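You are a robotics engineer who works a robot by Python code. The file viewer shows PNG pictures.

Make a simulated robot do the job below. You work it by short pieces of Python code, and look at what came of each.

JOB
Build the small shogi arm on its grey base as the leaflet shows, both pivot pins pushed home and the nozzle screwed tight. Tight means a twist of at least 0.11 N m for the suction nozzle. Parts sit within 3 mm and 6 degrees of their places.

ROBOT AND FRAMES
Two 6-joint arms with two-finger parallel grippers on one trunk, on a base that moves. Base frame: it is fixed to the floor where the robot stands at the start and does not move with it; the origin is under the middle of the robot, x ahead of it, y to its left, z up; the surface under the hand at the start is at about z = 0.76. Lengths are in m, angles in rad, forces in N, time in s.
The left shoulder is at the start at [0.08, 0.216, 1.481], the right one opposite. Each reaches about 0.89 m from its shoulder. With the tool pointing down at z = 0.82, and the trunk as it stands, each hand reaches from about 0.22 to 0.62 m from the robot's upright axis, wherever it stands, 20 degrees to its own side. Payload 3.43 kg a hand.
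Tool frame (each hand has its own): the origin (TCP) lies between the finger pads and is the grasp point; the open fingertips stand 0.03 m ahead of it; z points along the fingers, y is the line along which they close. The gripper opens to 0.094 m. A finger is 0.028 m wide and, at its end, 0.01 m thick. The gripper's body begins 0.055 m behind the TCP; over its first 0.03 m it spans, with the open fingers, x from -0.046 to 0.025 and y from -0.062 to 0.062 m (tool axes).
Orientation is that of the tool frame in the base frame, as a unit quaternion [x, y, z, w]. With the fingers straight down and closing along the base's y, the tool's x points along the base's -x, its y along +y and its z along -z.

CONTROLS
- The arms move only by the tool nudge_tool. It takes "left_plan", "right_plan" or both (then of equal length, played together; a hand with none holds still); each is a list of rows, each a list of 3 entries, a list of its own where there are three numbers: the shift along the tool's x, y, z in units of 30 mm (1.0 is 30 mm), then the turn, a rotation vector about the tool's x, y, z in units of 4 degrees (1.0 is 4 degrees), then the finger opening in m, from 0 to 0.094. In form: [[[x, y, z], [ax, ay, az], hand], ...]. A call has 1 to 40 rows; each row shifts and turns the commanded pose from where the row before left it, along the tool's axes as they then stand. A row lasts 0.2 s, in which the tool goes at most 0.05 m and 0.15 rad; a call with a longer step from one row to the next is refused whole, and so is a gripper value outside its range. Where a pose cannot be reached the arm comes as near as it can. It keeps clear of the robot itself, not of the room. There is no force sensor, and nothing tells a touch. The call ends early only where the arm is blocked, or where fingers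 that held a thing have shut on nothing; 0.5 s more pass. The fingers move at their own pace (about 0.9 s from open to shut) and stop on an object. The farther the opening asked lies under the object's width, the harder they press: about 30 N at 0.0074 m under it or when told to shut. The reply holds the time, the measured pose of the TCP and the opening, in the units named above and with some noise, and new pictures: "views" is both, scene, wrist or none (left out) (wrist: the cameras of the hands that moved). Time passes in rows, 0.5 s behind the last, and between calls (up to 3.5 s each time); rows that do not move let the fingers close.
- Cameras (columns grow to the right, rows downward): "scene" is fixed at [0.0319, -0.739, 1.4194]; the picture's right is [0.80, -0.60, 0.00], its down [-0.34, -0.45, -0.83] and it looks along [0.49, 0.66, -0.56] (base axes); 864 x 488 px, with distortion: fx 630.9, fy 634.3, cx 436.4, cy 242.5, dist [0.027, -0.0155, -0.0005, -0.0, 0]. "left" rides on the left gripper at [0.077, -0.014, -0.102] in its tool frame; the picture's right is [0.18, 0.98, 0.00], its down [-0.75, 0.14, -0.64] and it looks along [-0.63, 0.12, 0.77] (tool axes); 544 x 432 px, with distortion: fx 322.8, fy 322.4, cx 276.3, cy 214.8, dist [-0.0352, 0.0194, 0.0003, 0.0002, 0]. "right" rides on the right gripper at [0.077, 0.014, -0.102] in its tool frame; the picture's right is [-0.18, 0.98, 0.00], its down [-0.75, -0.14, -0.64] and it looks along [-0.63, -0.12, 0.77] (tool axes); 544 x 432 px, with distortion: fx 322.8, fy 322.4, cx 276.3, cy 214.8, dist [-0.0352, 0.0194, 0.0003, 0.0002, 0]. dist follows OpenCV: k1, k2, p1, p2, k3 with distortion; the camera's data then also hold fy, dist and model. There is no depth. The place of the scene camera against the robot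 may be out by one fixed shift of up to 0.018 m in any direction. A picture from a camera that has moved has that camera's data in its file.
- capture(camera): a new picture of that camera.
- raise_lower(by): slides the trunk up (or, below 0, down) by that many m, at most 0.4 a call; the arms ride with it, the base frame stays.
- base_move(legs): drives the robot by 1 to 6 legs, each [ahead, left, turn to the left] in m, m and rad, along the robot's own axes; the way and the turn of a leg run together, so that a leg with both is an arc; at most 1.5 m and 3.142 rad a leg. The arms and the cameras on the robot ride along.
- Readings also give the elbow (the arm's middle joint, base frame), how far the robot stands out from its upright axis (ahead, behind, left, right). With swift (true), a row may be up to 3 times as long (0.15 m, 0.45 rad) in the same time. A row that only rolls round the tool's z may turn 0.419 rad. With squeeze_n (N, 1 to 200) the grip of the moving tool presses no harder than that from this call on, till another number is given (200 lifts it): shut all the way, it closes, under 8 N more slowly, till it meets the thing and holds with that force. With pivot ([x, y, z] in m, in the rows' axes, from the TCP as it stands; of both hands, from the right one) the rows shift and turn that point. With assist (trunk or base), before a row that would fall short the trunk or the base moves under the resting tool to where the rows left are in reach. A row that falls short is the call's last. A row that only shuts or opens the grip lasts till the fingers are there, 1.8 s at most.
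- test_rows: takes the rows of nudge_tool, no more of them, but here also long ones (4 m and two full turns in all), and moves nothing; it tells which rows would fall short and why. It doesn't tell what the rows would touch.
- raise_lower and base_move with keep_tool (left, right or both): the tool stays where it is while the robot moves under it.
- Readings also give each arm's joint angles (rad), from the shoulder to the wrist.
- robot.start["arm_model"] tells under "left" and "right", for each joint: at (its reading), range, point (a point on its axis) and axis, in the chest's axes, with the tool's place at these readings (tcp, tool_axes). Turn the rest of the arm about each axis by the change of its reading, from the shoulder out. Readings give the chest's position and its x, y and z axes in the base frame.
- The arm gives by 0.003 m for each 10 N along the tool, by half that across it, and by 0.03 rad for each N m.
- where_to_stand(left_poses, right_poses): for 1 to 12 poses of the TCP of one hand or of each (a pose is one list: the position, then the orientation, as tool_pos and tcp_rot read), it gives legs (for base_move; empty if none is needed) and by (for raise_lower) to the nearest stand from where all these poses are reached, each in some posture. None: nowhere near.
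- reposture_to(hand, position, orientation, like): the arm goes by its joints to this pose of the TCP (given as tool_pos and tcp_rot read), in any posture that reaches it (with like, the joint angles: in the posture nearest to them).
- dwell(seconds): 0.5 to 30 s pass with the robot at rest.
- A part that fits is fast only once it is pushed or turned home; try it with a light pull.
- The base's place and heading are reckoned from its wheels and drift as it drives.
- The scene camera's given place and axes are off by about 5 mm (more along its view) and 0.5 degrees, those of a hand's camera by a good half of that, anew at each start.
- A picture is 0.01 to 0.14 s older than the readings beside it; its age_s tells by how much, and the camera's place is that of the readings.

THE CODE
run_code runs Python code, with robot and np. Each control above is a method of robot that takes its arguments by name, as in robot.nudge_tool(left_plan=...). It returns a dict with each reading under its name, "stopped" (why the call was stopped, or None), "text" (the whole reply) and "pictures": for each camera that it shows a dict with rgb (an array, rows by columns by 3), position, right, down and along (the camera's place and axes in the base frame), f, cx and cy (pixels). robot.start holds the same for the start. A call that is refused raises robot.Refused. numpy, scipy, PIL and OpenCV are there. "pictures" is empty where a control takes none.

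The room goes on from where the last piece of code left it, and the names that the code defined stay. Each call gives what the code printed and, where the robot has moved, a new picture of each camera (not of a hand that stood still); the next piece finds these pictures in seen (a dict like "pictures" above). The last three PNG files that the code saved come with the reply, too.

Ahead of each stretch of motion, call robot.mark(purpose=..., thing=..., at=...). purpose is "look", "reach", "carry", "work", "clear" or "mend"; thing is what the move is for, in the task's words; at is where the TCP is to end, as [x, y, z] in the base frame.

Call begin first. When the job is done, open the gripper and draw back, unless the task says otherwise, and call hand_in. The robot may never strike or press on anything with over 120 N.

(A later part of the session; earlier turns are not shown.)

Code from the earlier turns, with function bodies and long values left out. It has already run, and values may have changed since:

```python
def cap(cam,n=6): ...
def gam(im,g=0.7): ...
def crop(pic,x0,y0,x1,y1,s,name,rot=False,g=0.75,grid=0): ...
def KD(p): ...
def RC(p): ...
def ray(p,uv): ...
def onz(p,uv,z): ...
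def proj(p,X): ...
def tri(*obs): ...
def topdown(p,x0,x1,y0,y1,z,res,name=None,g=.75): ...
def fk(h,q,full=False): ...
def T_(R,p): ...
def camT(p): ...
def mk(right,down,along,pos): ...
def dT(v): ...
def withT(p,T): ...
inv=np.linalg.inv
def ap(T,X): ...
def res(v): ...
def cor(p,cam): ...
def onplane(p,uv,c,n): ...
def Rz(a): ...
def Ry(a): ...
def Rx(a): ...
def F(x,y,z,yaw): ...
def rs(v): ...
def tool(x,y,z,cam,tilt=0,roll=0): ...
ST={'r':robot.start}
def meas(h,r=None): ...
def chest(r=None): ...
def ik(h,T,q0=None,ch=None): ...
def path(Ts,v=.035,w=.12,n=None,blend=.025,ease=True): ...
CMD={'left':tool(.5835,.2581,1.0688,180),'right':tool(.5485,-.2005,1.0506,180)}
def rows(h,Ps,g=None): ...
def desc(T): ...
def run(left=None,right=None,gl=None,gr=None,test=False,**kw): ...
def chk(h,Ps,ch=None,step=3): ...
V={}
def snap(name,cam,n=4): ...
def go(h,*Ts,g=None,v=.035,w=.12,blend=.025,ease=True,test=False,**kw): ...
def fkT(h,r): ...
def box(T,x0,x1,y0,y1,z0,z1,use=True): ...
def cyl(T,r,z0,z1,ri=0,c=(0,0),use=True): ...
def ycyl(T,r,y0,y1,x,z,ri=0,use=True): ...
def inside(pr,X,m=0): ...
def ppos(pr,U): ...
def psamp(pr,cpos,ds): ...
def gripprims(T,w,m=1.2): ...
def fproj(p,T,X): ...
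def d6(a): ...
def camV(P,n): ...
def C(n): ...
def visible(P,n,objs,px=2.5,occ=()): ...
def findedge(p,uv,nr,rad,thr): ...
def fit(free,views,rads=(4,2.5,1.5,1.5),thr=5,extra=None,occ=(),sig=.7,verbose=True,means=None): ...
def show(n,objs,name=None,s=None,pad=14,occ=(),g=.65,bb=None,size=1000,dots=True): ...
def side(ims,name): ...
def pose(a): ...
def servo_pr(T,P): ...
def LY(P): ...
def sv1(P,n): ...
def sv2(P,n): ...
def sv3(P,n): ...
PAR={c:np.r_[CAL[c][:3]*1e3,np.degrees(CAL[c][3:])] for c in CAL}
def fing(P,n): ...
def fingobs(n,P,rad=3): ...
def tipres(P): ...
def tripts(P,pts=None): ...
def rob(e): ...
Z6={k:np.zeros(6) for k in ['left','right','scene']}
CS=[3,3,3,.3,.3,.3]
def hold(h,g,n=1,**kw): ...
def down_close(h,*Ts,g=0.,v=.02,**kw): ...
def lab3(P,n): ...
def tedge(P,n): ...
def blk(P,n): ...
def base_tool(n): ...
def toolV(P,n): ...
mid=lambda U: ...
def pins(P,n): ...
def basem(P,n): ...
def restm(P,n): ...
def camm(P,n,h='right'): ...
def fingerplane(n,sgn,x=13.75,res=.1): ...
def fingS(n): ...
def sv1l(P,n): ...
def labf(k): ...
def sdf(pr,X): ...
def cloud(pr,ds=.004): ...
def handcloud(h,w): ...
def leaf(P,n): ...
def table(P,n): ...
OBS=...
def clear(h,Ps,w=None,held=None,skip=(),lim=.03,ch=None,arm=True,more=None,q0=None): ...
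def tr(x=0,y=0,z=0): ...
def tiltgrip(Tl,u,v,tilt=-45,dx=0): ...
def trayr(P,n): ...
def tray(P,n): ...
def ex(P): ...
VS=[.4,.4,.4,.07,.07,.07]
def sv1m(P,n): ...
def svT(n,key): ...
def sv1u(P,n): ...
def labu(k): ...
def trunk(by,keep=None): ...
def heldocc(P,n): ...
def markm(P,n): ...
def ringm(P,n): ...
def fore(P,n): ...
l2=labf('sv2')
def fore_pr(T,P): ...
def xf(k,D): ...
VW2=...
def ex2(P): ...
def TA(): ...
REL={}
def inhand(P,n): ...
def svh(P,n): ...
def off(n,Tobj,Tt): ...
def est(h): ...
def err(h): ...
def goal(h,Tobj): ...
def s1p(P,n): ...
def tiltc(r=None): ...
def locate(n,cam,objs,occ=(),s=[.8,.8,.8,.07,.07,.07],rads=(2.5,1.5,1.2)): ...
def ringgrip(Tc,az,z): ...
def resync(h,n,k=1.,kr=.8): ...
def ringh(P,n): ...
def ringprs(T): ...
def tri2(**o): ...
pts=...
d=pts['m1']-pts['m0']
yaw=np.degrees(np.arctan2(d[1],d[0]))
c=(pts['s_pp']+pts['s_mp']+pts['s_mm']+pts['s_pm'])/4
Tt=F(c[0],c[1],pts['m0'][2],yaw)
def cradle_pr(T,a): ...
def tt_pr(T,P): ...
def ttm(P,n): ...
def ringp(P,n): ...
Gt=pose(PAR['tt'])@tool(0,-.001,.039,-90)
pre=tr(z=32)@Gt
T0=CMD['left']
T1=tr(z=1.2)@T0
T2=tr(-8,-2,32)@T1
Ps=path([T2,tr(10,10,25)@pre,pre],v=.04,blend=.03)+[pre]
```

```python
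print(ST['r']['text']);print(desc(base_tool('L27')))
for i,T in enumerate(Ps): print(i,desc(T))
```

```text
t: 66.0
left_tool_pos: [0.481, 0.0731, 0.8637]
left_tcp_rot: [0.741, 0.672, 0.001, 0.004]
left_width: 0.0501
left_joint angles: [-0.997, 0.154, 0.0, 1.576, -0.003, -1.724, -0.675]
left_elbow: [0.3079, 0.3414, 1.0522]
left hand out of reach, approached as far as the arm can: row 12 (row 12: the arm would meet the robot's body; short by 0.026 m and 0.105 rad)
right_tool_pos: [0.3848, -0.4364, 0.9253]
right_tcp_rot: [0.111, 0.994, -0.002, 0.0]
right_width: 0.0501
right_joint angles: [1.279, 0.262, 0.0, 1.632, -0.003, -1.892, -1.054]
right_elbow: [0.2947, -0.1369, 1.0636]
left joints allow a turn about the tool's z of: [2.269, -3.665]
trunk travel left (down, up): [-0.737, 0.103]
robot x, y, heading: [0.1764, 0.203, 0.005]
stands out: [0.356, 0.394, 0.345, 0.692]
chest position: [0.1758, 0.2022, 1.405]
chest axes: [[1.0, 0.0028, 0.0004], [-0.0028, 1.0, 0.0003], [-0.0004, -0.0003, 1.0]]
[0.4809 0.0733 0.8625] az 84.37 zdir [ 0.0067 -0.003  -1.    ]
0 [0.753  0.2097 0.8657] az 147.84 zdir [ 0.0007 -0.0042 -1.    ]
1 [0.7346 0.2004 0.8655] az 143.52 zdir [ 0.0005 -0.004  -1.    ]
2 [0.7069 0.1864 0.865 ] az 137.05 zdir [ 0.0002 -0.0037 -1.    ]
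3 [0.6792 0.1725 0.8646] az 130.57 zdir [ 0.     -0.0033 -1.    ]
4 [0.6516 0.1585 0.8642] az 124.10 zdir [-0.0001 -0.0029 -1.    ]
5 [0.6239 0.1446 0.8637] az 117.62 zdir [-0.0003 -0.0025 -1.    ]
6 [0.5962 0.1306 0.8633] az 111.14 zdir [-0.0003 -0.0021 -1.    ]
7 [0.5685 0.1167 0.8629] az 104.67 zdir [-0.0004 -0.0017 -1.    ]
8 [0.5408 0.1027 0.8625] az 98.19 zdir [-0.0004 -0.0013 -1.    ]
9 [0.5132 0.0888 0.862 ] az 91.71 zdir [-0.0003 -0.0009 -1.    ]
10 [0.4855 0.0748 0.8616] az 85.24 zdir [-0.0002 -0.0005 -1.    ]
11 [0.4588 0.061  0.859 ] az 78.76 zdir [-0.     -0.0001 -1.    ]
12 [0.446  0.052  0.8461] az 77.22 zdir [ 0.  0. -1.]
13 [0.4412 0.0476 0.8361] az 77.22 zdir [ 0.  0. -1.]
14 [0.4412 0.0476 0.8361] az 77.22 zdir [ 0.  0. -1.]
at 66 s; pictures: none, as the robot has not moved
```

```python
CMD['left']=base_tool('L27').copy()
_run=run
def run(left=None,right=None,gl=None,gr=None,test=False,**kw):
    a={h+'_plan':rows(h,Ps,g) for h,(Ps,g) in {'left':(left,gl),'right':(right,gr)}.items() if Ps is not None}
    tx=robot.test_rows(**a)['text']
    if test: print(tx);return tx
    if not tx.startswith('every row is in reach'): raise RuntimeError(tx)
    r=_run(left,right,gl,gr,**kw)
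    for l in r['text'].split('\n'):
        if 'reach' in l or 'short' in l or 'block' in l: print('!!',l)
    return r
Gt=pose(PAR['tt'])@tool(0,-.009,.038,-90,22);pre=tr(z=38)@Gt
Ps=path([CMD['left'],pre],v=.03)+[pre];clear('left',Ps+[Gt],w=.05)
tx=run(left=Ps+[Gt],gl=.05,test=True)
if tx.startswith('every'):
    run(left=Ps,gl=.05);snap('L28','left');PAR['vL28']=np.zeros(6);print(desc(base_tool('L28')),desc(pre))
    show('L28',[ttm],'b.png',size=1400)
```

```text
clear: {'fing-tt': (np.float64(4.9), 7), 'fing-table': (np.float64(9.4), 7)}
  ik err 0.0000 qmin [-0.99 -0.01  1.53  0.02 -1.7  -0.89] qmax [-0.95  0.14  1.66  0.3  -1.28 -0.69] last [-0.96  0.    1.53  0.3  -1.28 -0.89]
every row is in reach
left rows 7 [0.4436 0.0546 0.8408] az 77.54 zdir [-0.0859 -0.3662 -0.9266] err mm [ 0.6 -0.8 -0.3] rot [-0.03  0.31  0.31] w 0.0501 q [-0.955, -0.007, 0.0, 1.655, 0.29, -1.395, -0.852]
t 67.8 chest [0.1753, 0.2027, 1.4062] stopped None
[0.4428 0.055  0.8409] az 77.49 zdir [-0.0856 -0.3649 -0.9271] [0.443  0.0554 0.8411] az 77.22 zdir [-0.0828 -0.3653 -0.9272]
at 68 s; pictures: scene, left, b.png
```

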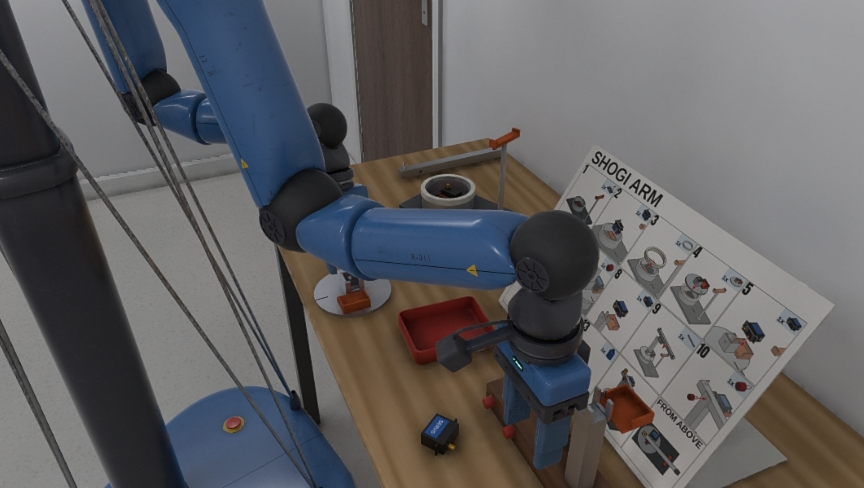

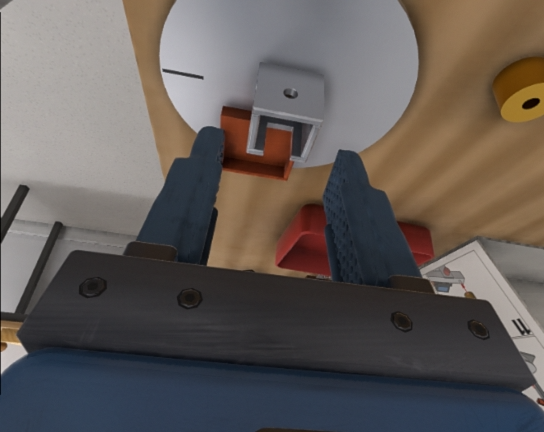

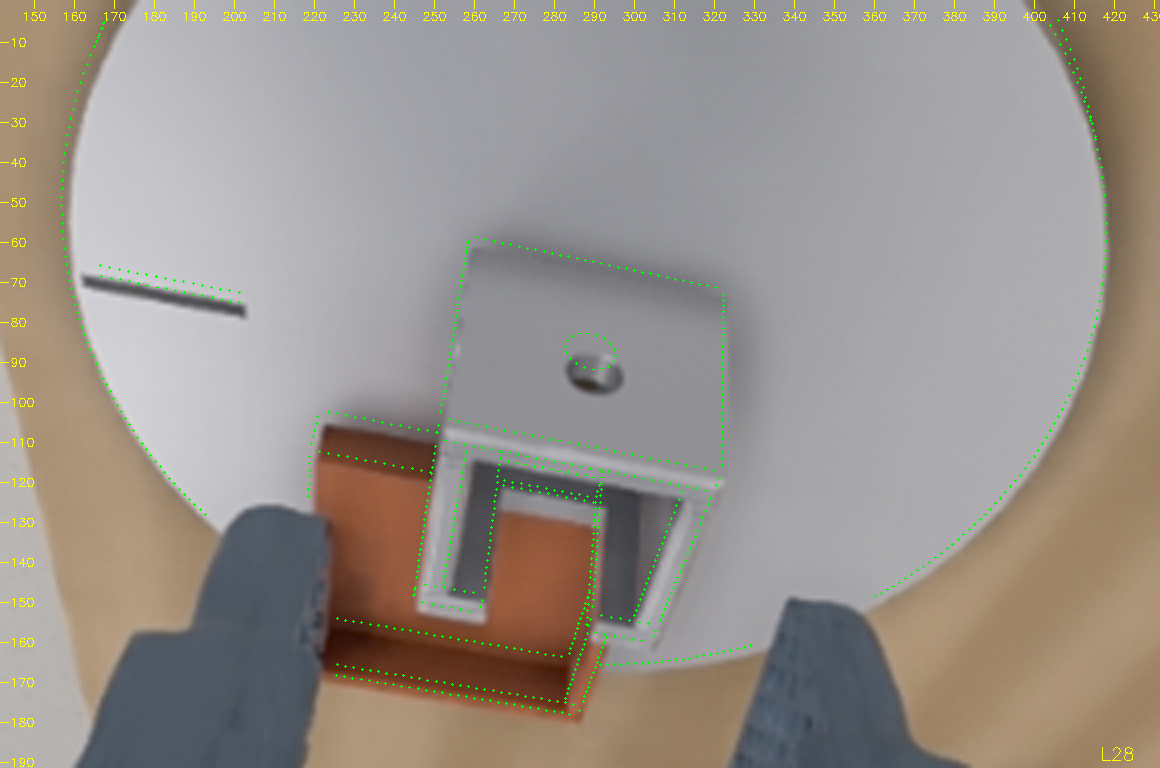

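```python
def cw_pr(T,P): a=P['cwd'];return [cyl(T,a[0],0,a[2],a[1],use=lambda U:(U[:,1]==1)|(U[:,2]==1))]
def cwm(P,n): return cw_pr(pose(P['cw']),P)
X=tri2(L27=(393,155.5),L28=(530.5,103.5),S14=(406,258));print(X)
PAR['cw']=np.array([X[0]*1e3,X[1]*1e3,760.3,0]);PAR['cwd']=np.array([12,3,X[2]*1e3-760.3]);PAR['ttd'][10:]=[18,3.4]
fit({'vL28':[2,2,2,.1,.1,.1],'vL27':[2,2,2,.1,.1,.1]},{'L27':[ttm],'L28':[ttm]},rads=(4,3,2))
fit({'cw':[2,2,0,0],'cwd':1},{n:[cwm] for n in ['L27','L28','R4','S14','L22']},rads=(3,2))
VL={'L0':VW2['L0'],'L14':VW2['L14'],'L15':VW2['L15'],'L22':[ringm,cwm],'L26':[basem,restm,fore,ringp],'L27':[ttm,cwm],'L28':[ttm,cwm],'R13':VW2['R13']+[ttm],'R14':VW2['R14'],'R15':VW2['R15'],'R10':[ttm],'R4':[ttm,cwm],'S14':VW2['S14']+[ttm,cwm]}
def s1occ(P,n): return s1p(P,n) if int(n[1:])>17 else []
FRL={'left':CS,'odo1':[1,1,0,0,0,.1],'tt':[2,2,1,1],'ttd':[.5,.05,.3,.3,.3,.3,.3,.5,.5,1,1,.5],'crd':[.3,.5,.3,1,1,1,0,1,1],'cw':[2,2,.3,0],'cwd':1,'ring':[1,1,.5,0],'A':[1,1,1,.3],'ringp':[1,1,1,0],'fa':[1,1,.5,.3],'sv2':[1,1,.5,1]}
FRL.update({'v'+n:VS for n in VL if n[0]!='S'});FRL['vL27']=[1,1,1,.15,.15,.15]
fit(FRL,VL,extra=tipres,occ=[heldocc,restm,s1occ],means=Z6,rads=(2,1.5,1.2))
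show('L28',[ttm,cwm],'b.png',size=1600)
```

```text
[0.559  0.0536 0.7781]
{'L27': (362, 0.15), 'L28': (585, 0.27)}
  vL28 [ 0.84 -0.63 -0.11  0.07  0.21  0.09] +- [0.17 0.17 0.08 0.06 0.06 0.06]
  vL27 [ 0.34 -0.84  0.34 -0.03  0.06  0.07] +- [0.27 0.24 0.15 0.07 0.08 0.08]
{'L27': (85, 0.09), 'L28': (68, 0.11), 'R4': (5, 0.77), 'S14': (38, 0.35), 'L22': (7, 0.07)}
  cw [558.4   54.63 760.3    0.  ] +- [0.09 0.08]
  cwd [12.06  3.26 17.6 ] +- [0.05 0.09 0.12]
{'L0': (963, 0.14), 'L14': (227, 0.11), 'L15': (164, 0.08), 'L22': (498, 0.09), 'L26': (1463, 0.15), 'L27': (409, 0.1), 'L28': (631, 0.12), 'R13': (824, 0.12), 'R14': (1160, 0.12), 'R15': (991, 0.13), 'R10': (291, 0.1), 'R4': (183, 0.1), 'S14': (1284, 0.14)}
  left [-0.15 -1.82  0.36 -0.09  0.01 -0.09] +- [0.13 0.13 0.16 0.05 0.04 0.04]
  odo1 [1.94 3.44 0.   0.   0.   0.19] +- [0.23 0.45 0.04]
  tt [441.53  46.15 765.81 167.32] +- [0.21 0.22 0.19 0.08]
  ttd [65.93  6.12 12.32 16.25 12.21 16.11 16.31 30.96  7.29  6.63 18.05  3.32] +- [0.06 0.05 0.05 0.04 0.07 0.08 0.11 0.1  0.05 0.15 0.19 0.1 ]
  crd [10.   40.97  2.79 16.71 53.11 27.78  0.    7.76 16.95] +- [0.07 0.13 0.06 0.11 0.09 0.42 0.11 0.07]
  cw [558.92  53.85 760.06   0.  ] +- [0.26 0.26 0.2 ]
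  cwd [12.03  3.27 17.78] +- [0.06 0.09 0.14]
  ring [523.23 212.58 759.91   0.  ] +- [0.18 0.19 0.15]
  A [745.82 172.   770.31 -79.21] +- [0.17 0.18 0.13 0.04]
  ringp [745.92 171.48 799.3    0.  ] +- [0.17 0.18 0.15]
  fa [790.37 337.7  760.71 -11.  ] +- [0.21 0.19 0.17 0.04]
  sv2 [573.85 421.31 760.12 -27.61] +- [0.23 0.27 0.24 0.28]
  vL0 [ 0.22 -0.03  0.01 -0.    0.04  0.03] +- [0.28 0.29 0.25 0.04 0.05 0.05]
  vL14 [ 0.06 -0.11 -0.13  0.02  0.01 -0.  ] +- [0.33 0.33 0.35 0.05 0.05 0.05]
  vL15 [-0.14 -0.07 -0.02  0.   -0.02 -0.01] +- [0.32 0.31 0.36 0.05 0.06 0.06]
  vL22 [ 0.11 -0.55 -0.37  0.04  0.    0.  ] +- [0.22 0.22 0.2  0.05 0.05 0.07]
  vL26 [ 0.47 -0.3   0.48 -0.06 -0.05  0.06] +- [0.21 0.2  0.16 0.04 0.05 0.04]
  vL27 [-0.42 -0.44  0.24 -0.02  0.07  0.04] +- [0.36 0.33 0.24 0.08 0.09 0.07]
  vL28 [ 0.59 -0.21 -0.12  0.02  0.08  0.  ] +- [0.25 0.23 0.2  0.05 0.06 0.05]
  vR13 [ 0.36  0.08 -0.16  0.03 -0.03  0.02] +- [0.25 0.25 0.22 0.03 0.04 0.03]
  vR14 [-0.02 -0.3   0.18  0.01 -0.04  0.01] +- [0.2  0.23 0.15 0.03 0.03 0.04]
  vR15 [-0.38 -0.15  0.31 -0.01 -0.03 -0.07] +- [0.2  0.21 0.13 0.03 0.04 0.04]
  vR10 [ 0.21 -0.18  0.2   0.04  0.04  0.01] +- [0.27 0.26 0.29 0.06 0.06 0.06]
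  vR4 [-0.17  0.59 -0.37 -0.09 -0.03  0.  ] +- [0.28 0.29 0.32 0.05 0.06 0.06]
at 68 s; pictures: b.png
```

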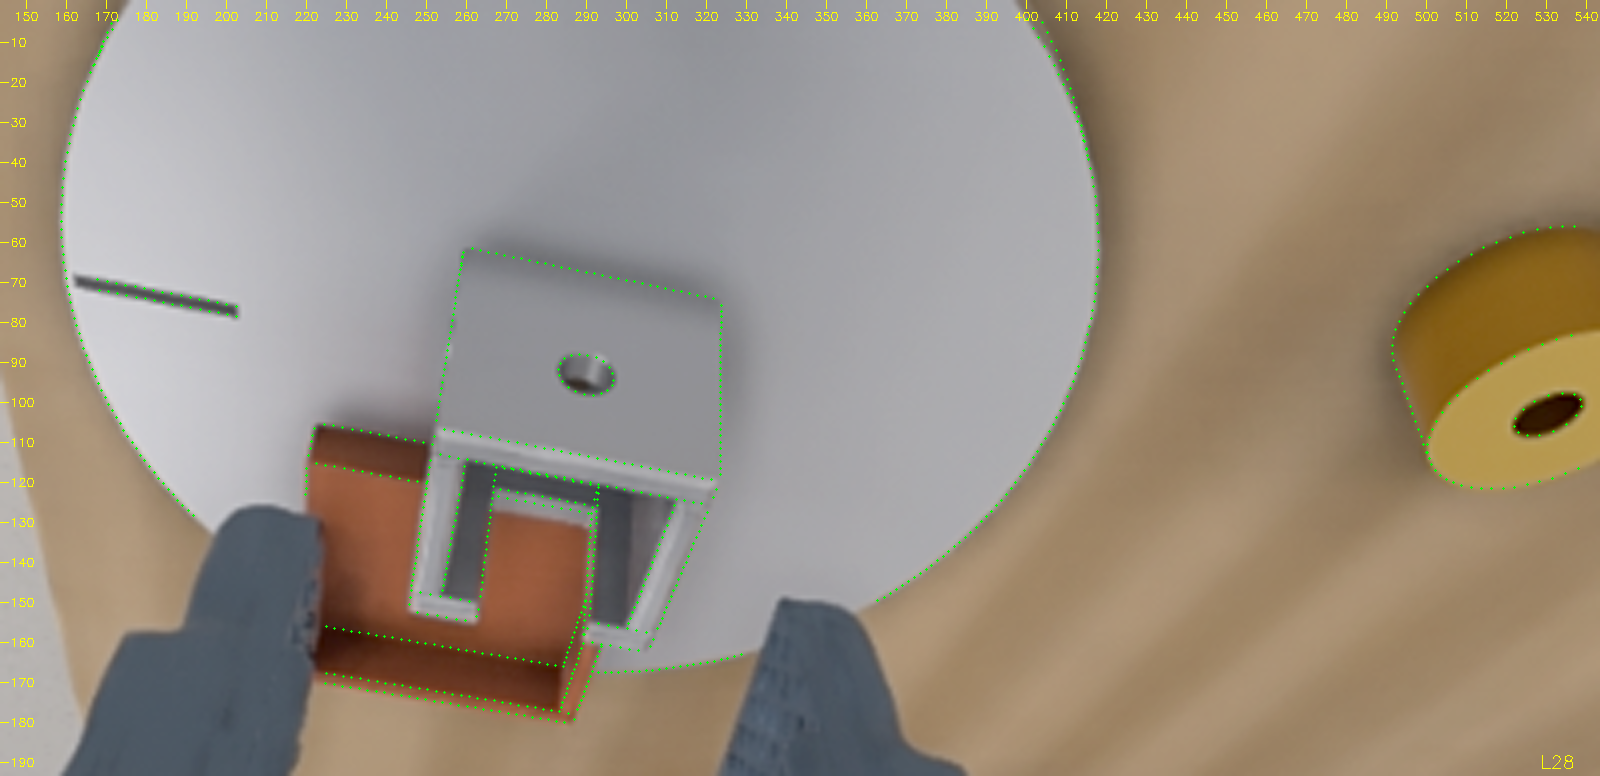

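```python
resync('left','L28')
Gt=pose(PAR['tt'])@tool(0,-.009,.038,-90,22)
down_close('left',Gt,v=.018);print(err('left'),tiltc())
snap('L29','left');PAR['vL29']=np.zeros(6)
REL['left']=inv(Gt)@pose(PAR['tt']);PAR['h']=np.zeros(6)
def tth(P,n): return tt_pr(inhand(P,n),P)
fit({'h':[1,1.5,1,.3,.2,.5]},{'L29':[tth]},rads=(3,2,1.2))
del OBS['tt'];OBS['cw']=cwm
tgt=TA()@tr(z=811.05+6-PAR['A'][2]);Gp=goal('left',tgt);pre=tr(z=10)@Gp
Ps=path([CMD['left'],tr(15,8,55)@CMD['left'],tr(-35,-5,32)@Gp,tr(z=28)@Gp,pre],v=.03,w=.12,blend=.025)+[pre]*2
clear('left',Ps,w=.032,held=tt_pr(REL['left'],PAR))
robot.mark(purpose='carry',thing='turntable',at=Gp[:3,3].tolist())
r=run(left=Ps);print(tiltc())
snap('L30','left');snap('S30','scene');PAR['vL30']=np.zeros(6)
show('L30',[tth,basem,ringp,markm,restm,fore],'a.png',size=1600)
```

```text
left rows 7 [0.4433 0.0551 0.8028] az 76.86 zdir [-0.0843 -0.3674 -0.9262] err mm [-0.2  0.2 -1. ] rot [-0.16 -0.05 -0.46] w 0.0325 q [-0.955, 0.005, 0.0, 1.522, 0.3, -1.276, -0.899]
t 70.3 chest [0.1753, 0.2027, 1.4062] stopped None
[-0.6 -0.2 -0.7] [ 1. -1.]
{'L29': (576, 0.18)}
  h [-0.    0.85  0.72 -0.05 -0.1  -0.07] +- [0.02 0.04 0.04 0.06 0.04 0.09]
clear: {'held-s1': (np.float64(3.1), 22), 'held-table': (np.float64(8.3), 0), 'held-ring': (np.float64(9.1), 22), 'held-base': (np.float64(17.0), 22), 'fing-table': (np.float64(19.4), 0), 'fing-s1': (np.float64(21.5), 22), 'fing-ring': (np.float64(27.0), 22)}
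  ik err 0.0000 qmin [-0.95 -0.01  1.23 -0.28 -1.44 -0.89] qmax [-0.58  0.37  1.73  0.3  -1.31  0.8 ] last [-0.58  0.37  1.23 -0.27 -1.33  0.79]
left rows 25 [0.7382 0.167  0.8643] az -169.52 zdir [ 0.3684  0.0654 -0.9274] err mm [ 2.1 -3.1 -0. ] rot [-0.27  0.02 -0.38] w 0.0325 q [-0.579, 0.37, 0.0, 1.234, -0.269, -1.326, 0.791]
t 76.2 chest [0.1779, 0.2033, 1.4061] stopped None
[ 5. -2.]
at 76 s; pictures: scene, left, a.png
```

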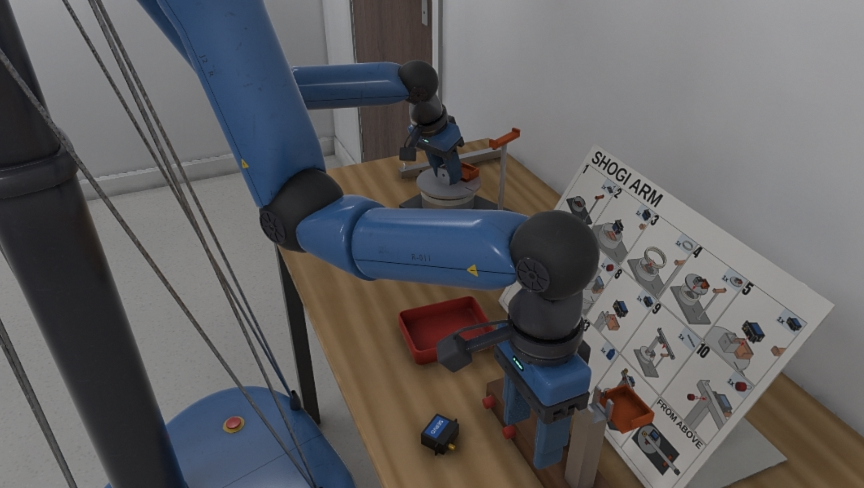

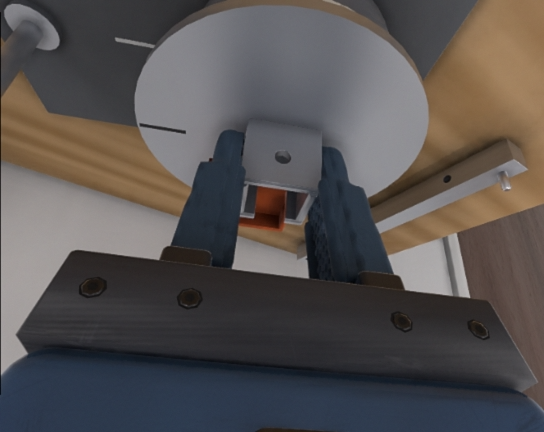

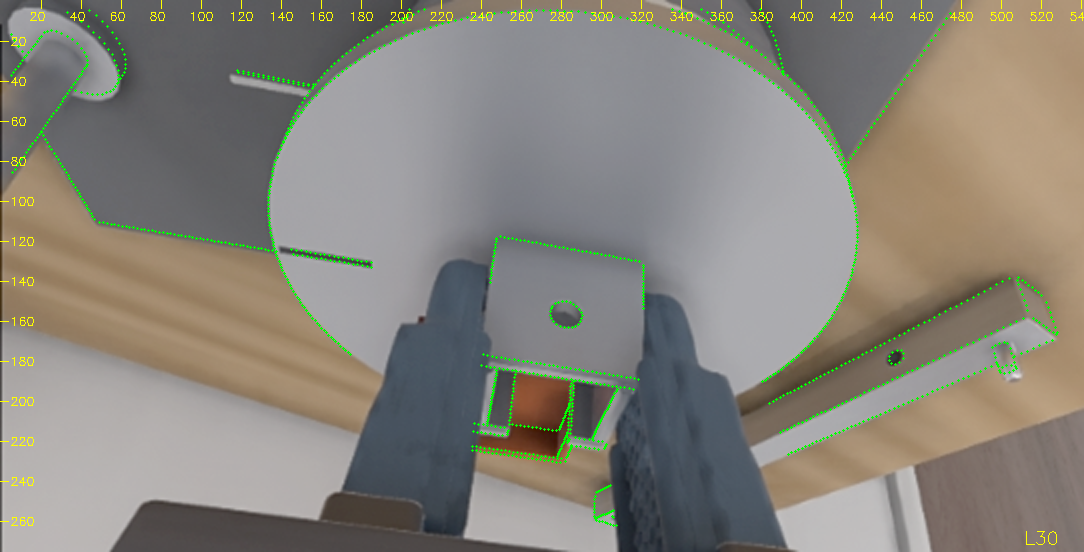

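```python
PAR['mk'][2]=1.
def markm(P,n):
    a=P['mk'];return [box(pose(P['A']),a[0],a[1],-a[2],a[2],0,.01,use=lambda U:(U[:,2]==1)&(U[:,0]>0)&(U[:,0]<1))]
fit({'vL30':[1,1,1,.1,.1,.1],'h':[.3,.3,.3,.3,.2,.3]},{'L30':[tth,basem,restm,fore,ringp]},rads=(4,2.5,1.5))
fit({'vL30':[1,1,1,.1,.1,.1]},{'L30':[basem,restm,fore,ringp,markm]},occ=[tth],rads=(1.5,1.2))
off('L30',inhand(PAR,'L30'),tgt);print(desc(toolV(PAR,'L30')),desc(CMD['left']))
show('L30',[tth,basem,ringp,markm,restm,fore],'a.png',bb=(0,0,280,200),s=6);show('L30',[tth,basem,ringp,markm,restm,fore],'b.png',bb=(280,0,544,240),s=6)
```

```text
{'L30': (959, 0.18)}
  vL30 [ 1.13  0.58 -0.22  0.05  0.04  0.14] +- [0.16 0.17 0.07 0.03 0.05 0.02]
  h [-0.01  0.79  0.72 -0.08 -0.08 -0.09] +- [0.02 0.04 0.04 0.06 0.04 0.09]
{'L30': (364, 0.17)}
  vL30 [ 1.13  0.56 -0.23  0.05  0.04  0.14] +- [0.16 0.17 0.07 0.03 0.05 0.02]
offset in target frame mm [2.21 0.11 9.83] deg [-0.14 -0.23 -0.49]
[0.7367 0.1682 0.8642] az -169.61 zdir [ 0.3679  0.065  -0.9276] [0.7361 0.1701 0.8643] az -169.14 zdir [ 0.3684  0.0723 -0.9269]
at 76 s; pictures: a.png, b.png
```

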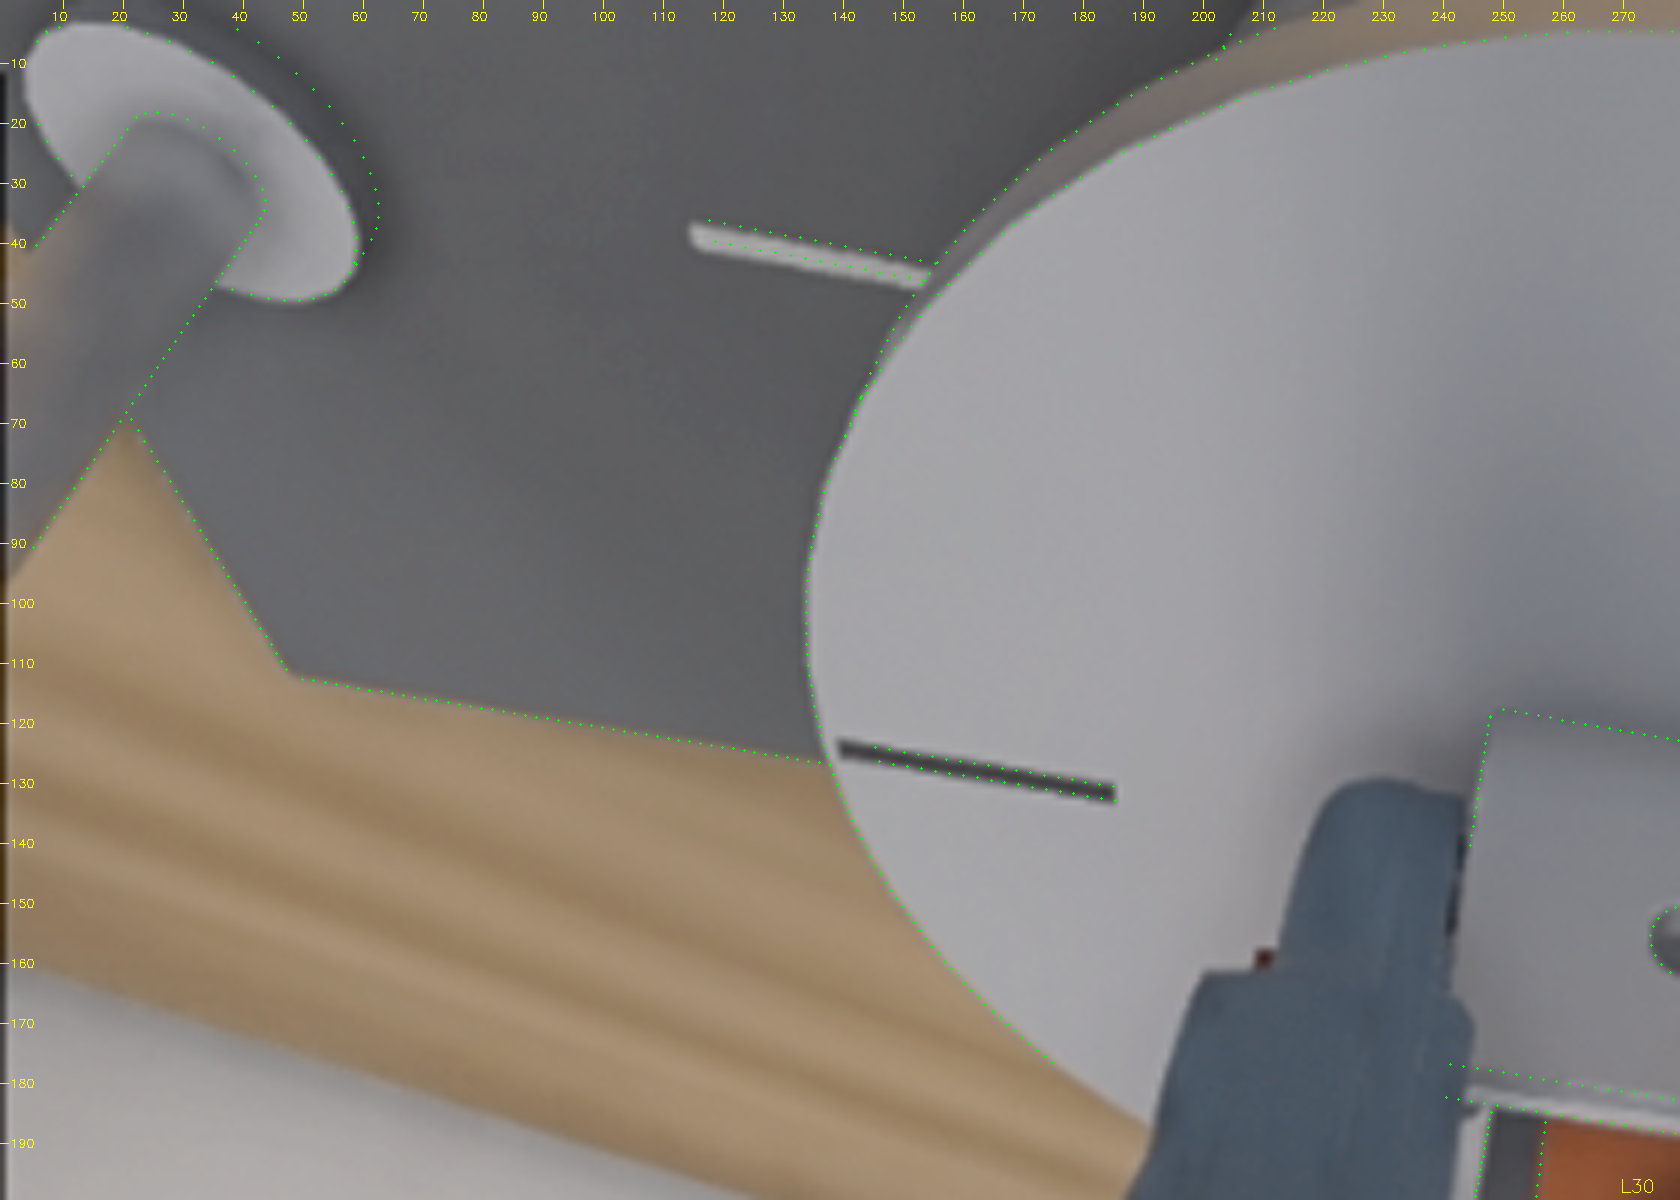

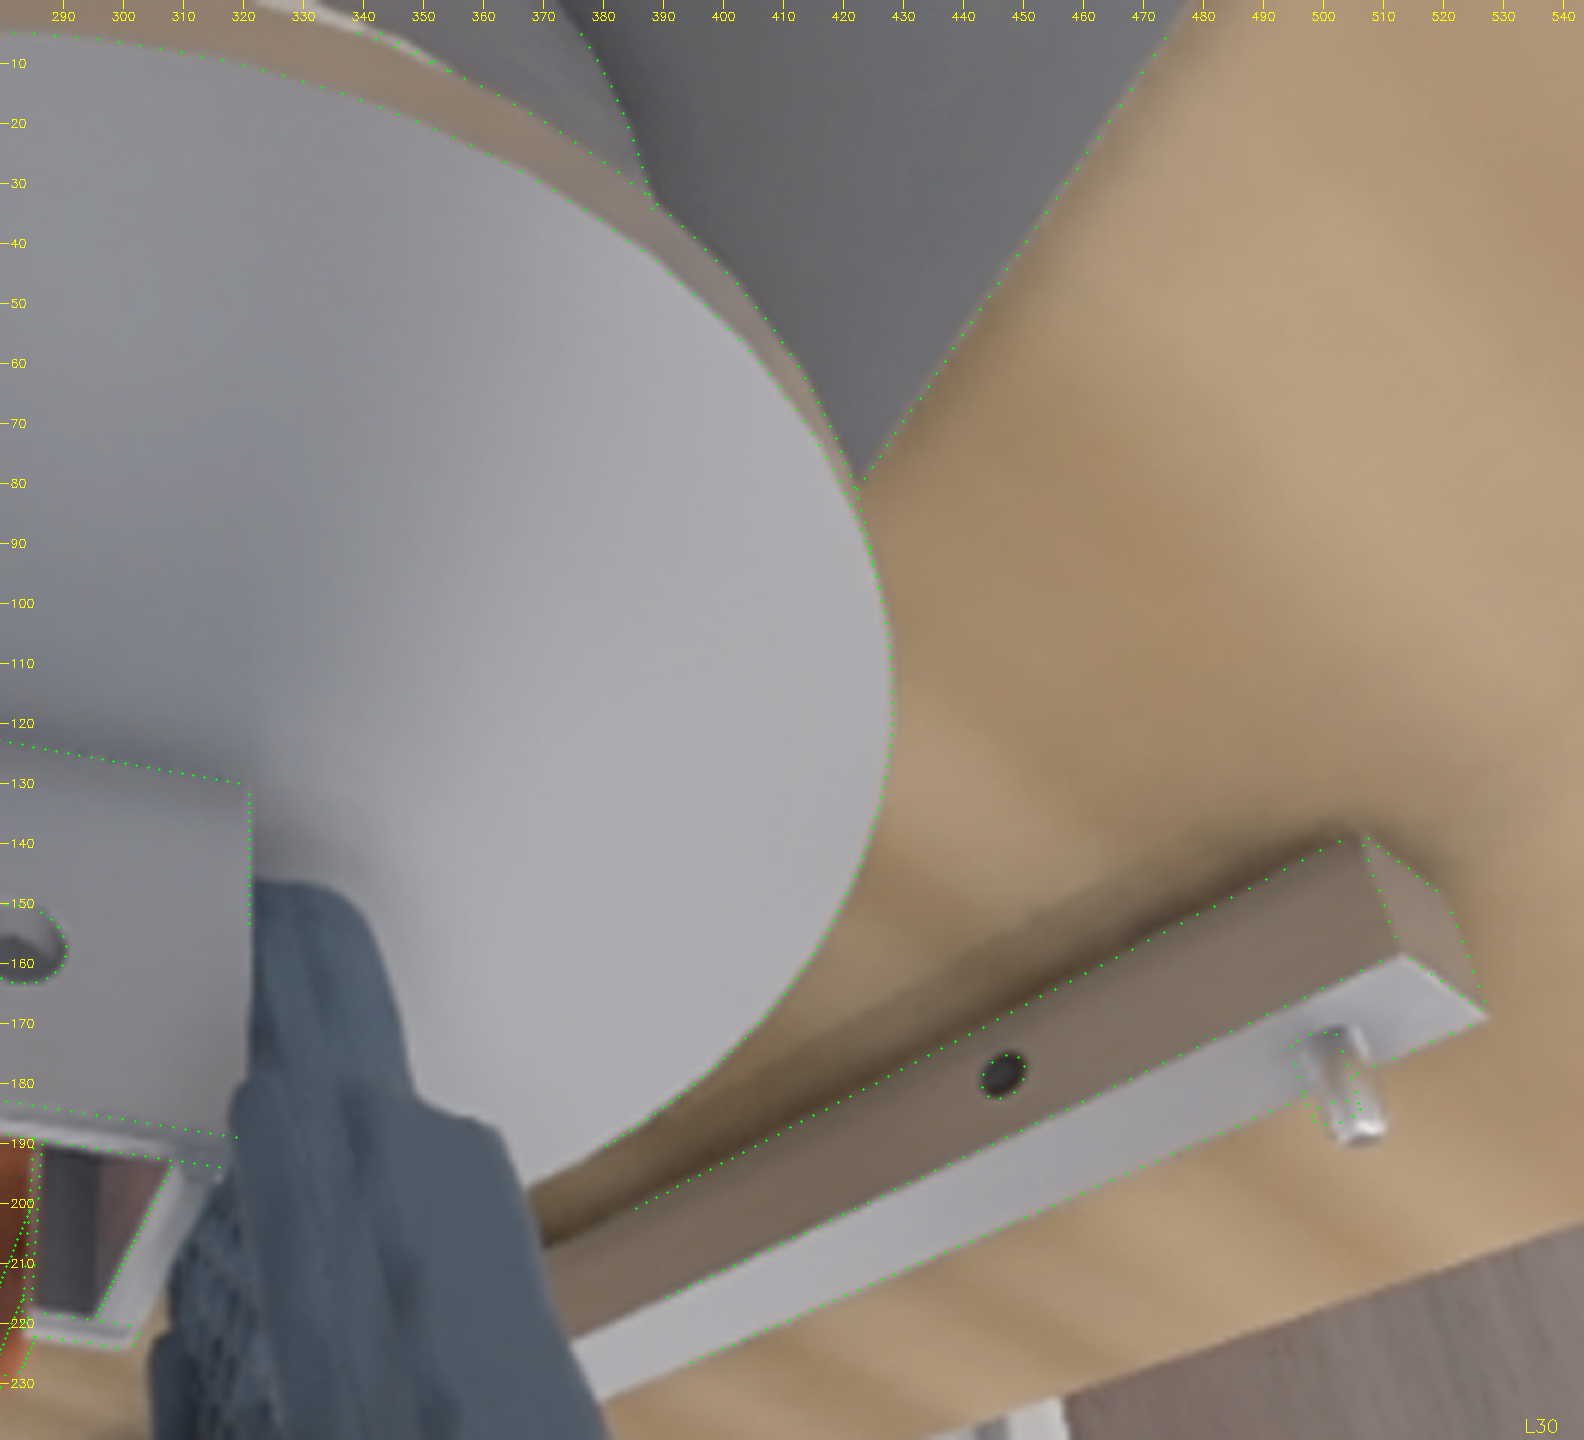

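```python
resync('left','L30',1,.9)
g1=goal('left',tgt@tr(-.2,.1,8));g2=goal('left',tgt@tr(-.2,.1,2))
run(left=[g1,g1]+path([g1,g2],n=3,ease=False));e=err('left');print(e,tiltc())
if e[2]<1.8:
    g3=goal('left',tgt@tr(-.2,.1,-1.2));run(left=[g3]);print(err('left'),tiltc())
locate('L31','left',[basem,restm,fore,ringp,markm],[tth],rads=(3,2,1.2))
fit({'h':[.3,.3,.3,.5,.2,.3]},{'L31':[tth]},rads=(2,1.2))
off('L31',inhand(PAR,'L31'),tgt)
```

```text
left rows 5 [0.7375 0.1704 0.8562] az -168.94 zdir [ 0.3731  0.0773 -0.9246] err mm [ 1.3  0.1 -0.1] rot [ 0.25 -0.27  0.17] w 0.0325 q [-0.581, 0.372, 0.0, 1.206, -0.281, -1.304, 0.806]
t 77.5 chest [0.1777, 0.2033, 1.4061] stopped None
[1.7 0.1 0.6] [ 4. -1.]
left rows 1 [0.7373 0.1705 0.8558] az -168.88 zdir [ 0.3734  0.0738 -0.9247] err mm [1.1 0.2 2.7] rot [ 0.   -0.29  0.24] w 0.0325 q [-0.579, 0.37, 0.0, 1.206, -0.279, -1.299, 0.806]
t 77.8 chest [0.1766, 0.2031, 1.4054] stopped None
[1.2 0.4 2.9] [ 0. -1.]
{'L31': (335, 0.16)}
  vL31 [ 0.58  0.1  -0.21  0.09  0.04  0.15] +- [0.14 0.15 0.07 0.03 0.04 0.02]
L31 [0.7362 0.1705 0.856 ] az -169.12 zdir [ 0.3724  0.0722 -0.9252] vs cmd [0.02 0.15 2.93]
{'L31': (598, 0.18)}
  h [-0.01  0.78  0.71 -0.1  -0.07 -0.05] +- [0.02 0.03 0.04 0.05 0.04 0.09]
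offset in target frame mm [-0.32  0.28  1.76] deg [ 0.2  -0.04  0.03]
at 78 s; pictures: scene, left
```

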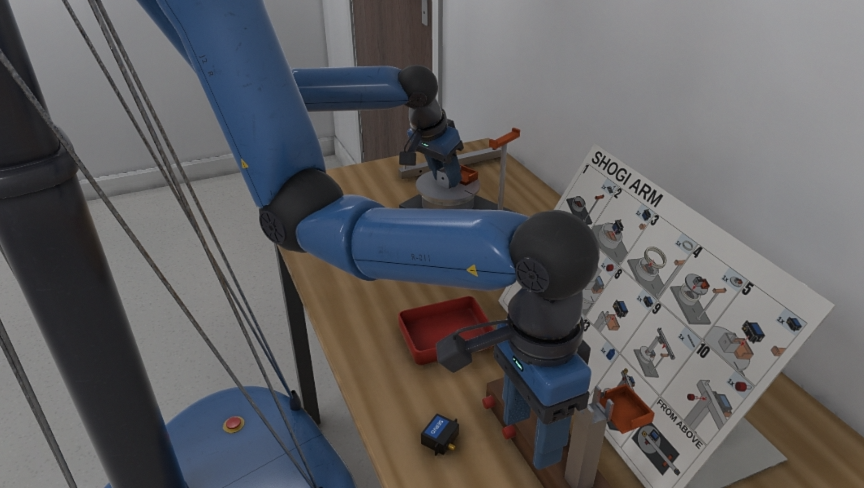

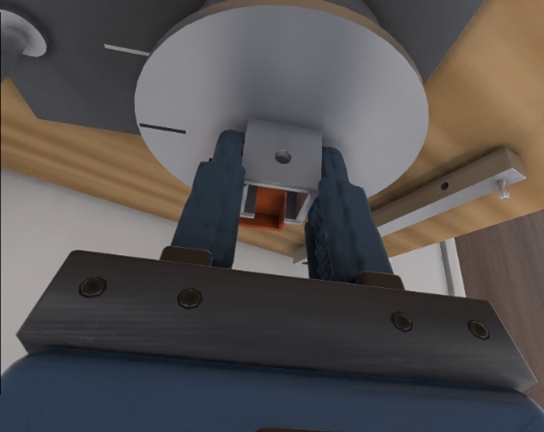

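```python
robot.mark(purpose='work',thing='turntable',at=Gp[:3,3].tolist())
g4=goal('left',tgt@tr(-.2,.1,-4));run(left=[g4,g4]);print(err('left'),tiltc())
locate('L32','left',[basem,restm,fore,ringp,markm],[tth],rads=(3,2,1.2))
fit({'h':[.3,.3,.3,.5,.2,.3]},{'L32':[tth]},rads=(2,1.2))
off('L32',inhand(PAR,'L32'),tgt);snap('S32','scene')
PAR['ttp']=np.r_[inhand(PAR,'L32')[:3,3]*1e3,PAR['A'][3]]
def ttp(P,n): return tt_pr(pose(P['ttp']),P)
side([show('S32',[ttp,ringp],bb=(408,155,490,215),s=10,dots=d) for d in (0,1)],'a.png')
```

```text
left rows 2 [0.736  0.1706 0.8555] az -168.89 zdir [ 0.3713  0.0735 -0.9256] err mm [-0.2  0.3  5.2] rot [-0.01 -0.14  0.27] w 0.0325 q [-0.579, 0.37, 0.0, 1.201, -0.279, -1.297, 0.808]
t 78.3 chest [0.1755, 0.2038, 1.4055] stopped None
[-0.1  0.9  4.9] [-5.  0.]
{'L32': (353, 0.17)}
  vL32 [ 0.29 -0.14 -0.03  0.15  0.02  0.12] +- [0.14 0.15 0.07 0.03 0.04 0.02]
L32 [0.7358 0.1704 0.8551] az -169.11 zdir [ 0.3722  0.0712 -0.9254] vs cmd [-0.42  0.07  4.78]
{'L32': (591, 0.18)}
  h [-0.01  0.72  0.72 -0.27 -0.05 -0.05] +- [0.02 0.03 0.04 0.05 0.04 0.09]
offset in target frame mm [-0.3  -0.25  0.81] deg [-0.   -0.07  0.05]
at 78 s; pictures: scene, a.png
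```

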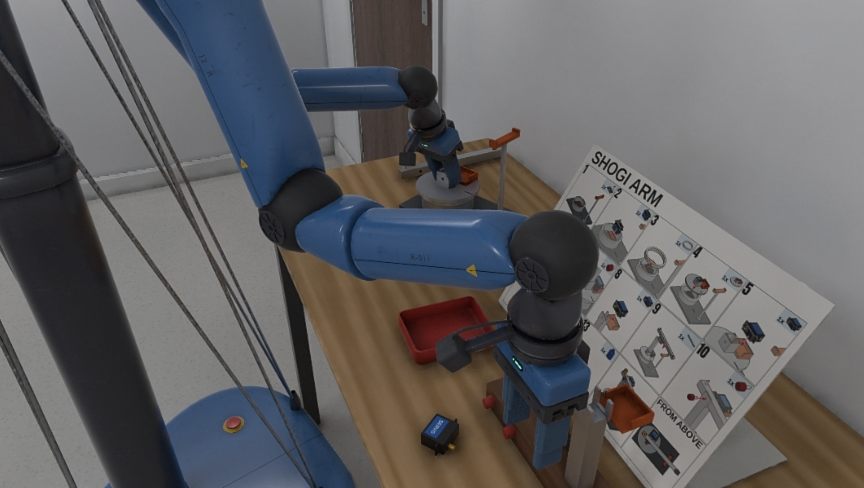

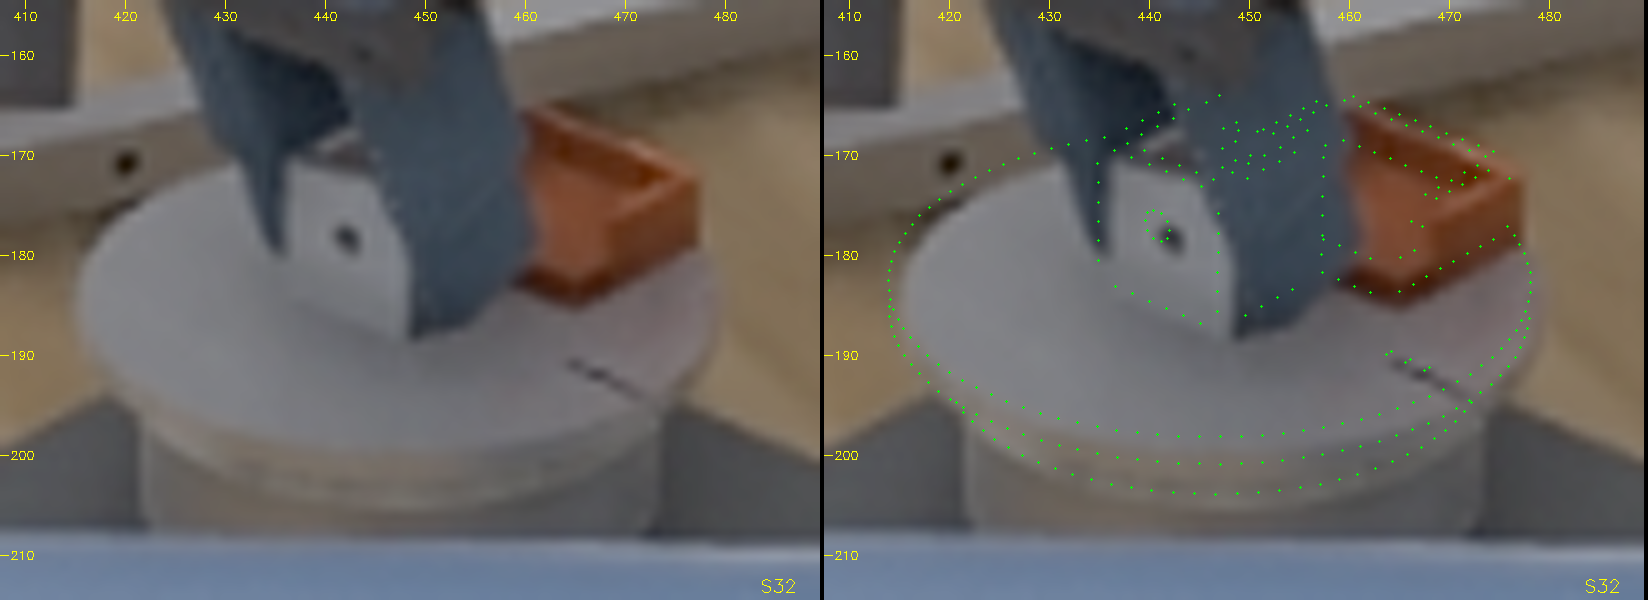

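```python
_snap=snap
def snap(name,cam,n=4):
    p=_snap(name,cam,n)
    if cam=='scene': p['odo']='odo1'
    else: PAR['v'+name]=np.zeros(6)
    return p
for n,p in V.items():
    if p['cam']=='scene': p['odo']='odo1'
OBS['tt']=ttp
T1=goal('left',tgt@tr(-.2,.1,.6));T2=tr(-12,-2,40)@T1
robot.mark(purpose='clear',thing='turntable',at=T2[:3,3].tolist())
run(left=[T1,T1]+path([T1,T2],n=3,ease=False),gl=[0,.05,.05,.05,.05])
locate('L33','left',[basem,restm,fore,ringp,markm],[ttp],rads=(3,2,1.2))
fit({'ttp':[1,1,.5,1]},{'L33':[ttp]},rads=(2.5,1.5,1.2))
def svgrip(Tl): return Tl@tool(0,.0085,.0408,-90)
G=svgrip(pose(PAR['sv2']));pre=tr(z=58)@G
Ps=path([T2,pre],v=.04);clear('left',Ps,w=.056)
robot.mark(purpose='reach',thing='lying servo for the turntable',at=G[:3,3].tolist())
run(left=Ps,gl=.056);trunk(-.03)
snap('L34','left');snap('R34','right');print(desc(base_tool('L34')),desc(CMD['left']))
fit({'vL34':[1,1,.5,.07,.07,.07],'sv2':[.3,.3,0,1]},{'L34':[sv2,l2]},rads=(4,2,1.2))
show('L33',[ttp],'a.png',size=900);show('L34',[sv2,l2],'b.png',size=900)
```

```text
left rows 5 [0.7236 0.1685 0.8947] az -168.89 zdir [ 0.3713  0.0735 -0.9256] err mm [-0.6  0.2 -0.2] rot [-0.01  0.03  0.27] w 0.0494 q [-0.599, 0.333, 0.0, 1.386, -0.276, -1.442, 0.785]
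t 80.3 chest [0.1759, 0.2047, 1.4059] stopped None
{'L33': (407, 0.13)}
  vL33 [ 0.56  0.35 -0.08  0.06 -0.01  0.1 ] +- [0.17 0.23 0.09 0.04 0.04 0.03]
L33 [0.7227 0.1684 0.8952] az -169.09 zdir [ 0.3726  0.0724 -0.9252] vs cmd [-1.46  0.1   0.32]
{'L33': (549, 0.15)}
  ttp [745.56 172.   817.69 -79.03] +- [0.05 0.03 0.06 0.09]
clear: {'fing-tt': (np.float64(14.6), 1)}
  ik err 0.0000 qmin [-0.59 -0.09  1.4  -0.27 -1.76  0.8 ] qmax [ 0.02  0.32  1.85  0.   -1.46  1.06] last [ 0.02 -0.09  1.85  0.   -1.76  1.06]
left rows 11 [0.5762 0.4296 0.8608] az -117.48 zdir [ 0.001  -0.0017 -1.    ] err mm [-1.6  0.8  1.9] rot [-0.1  -0.06  0.13] w 0.0553 q [0.028, -0.098, 0.0, 1.859, 0.002, -1.761, 1.059]
t 82.8 chest [0.1758, 0.2049, 1.4059] stopped None
t 83.9 chest [0.1762, 0.2026, 1.3766] [[1.0, 0.0028, 0.0002], [-0.0028, 1.0, -0.0001], [-0.0002, 0.0001, 1.0]] stopped None
[0.5757 0.427  0.8304] az -117.66 zdir [ 0.0002 -0.0008 -1.    ] [0.5778 0.4288 0.8296] az -117.61 zdir [ 0. -0. -1.]
{'L34': (257, 0.2)}
  vL34 [-0.44  0.28  0.36  0.    0.01 -0.  ] +- [0.34 0.33 0.2  0.07 0.07 0.07]
  sv2 [573.85 421.26 760.12 -28.  ] +- [0.29 0.29 0.16]
at 84 s; pictures: scene, right, left, a.png, b.png
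```

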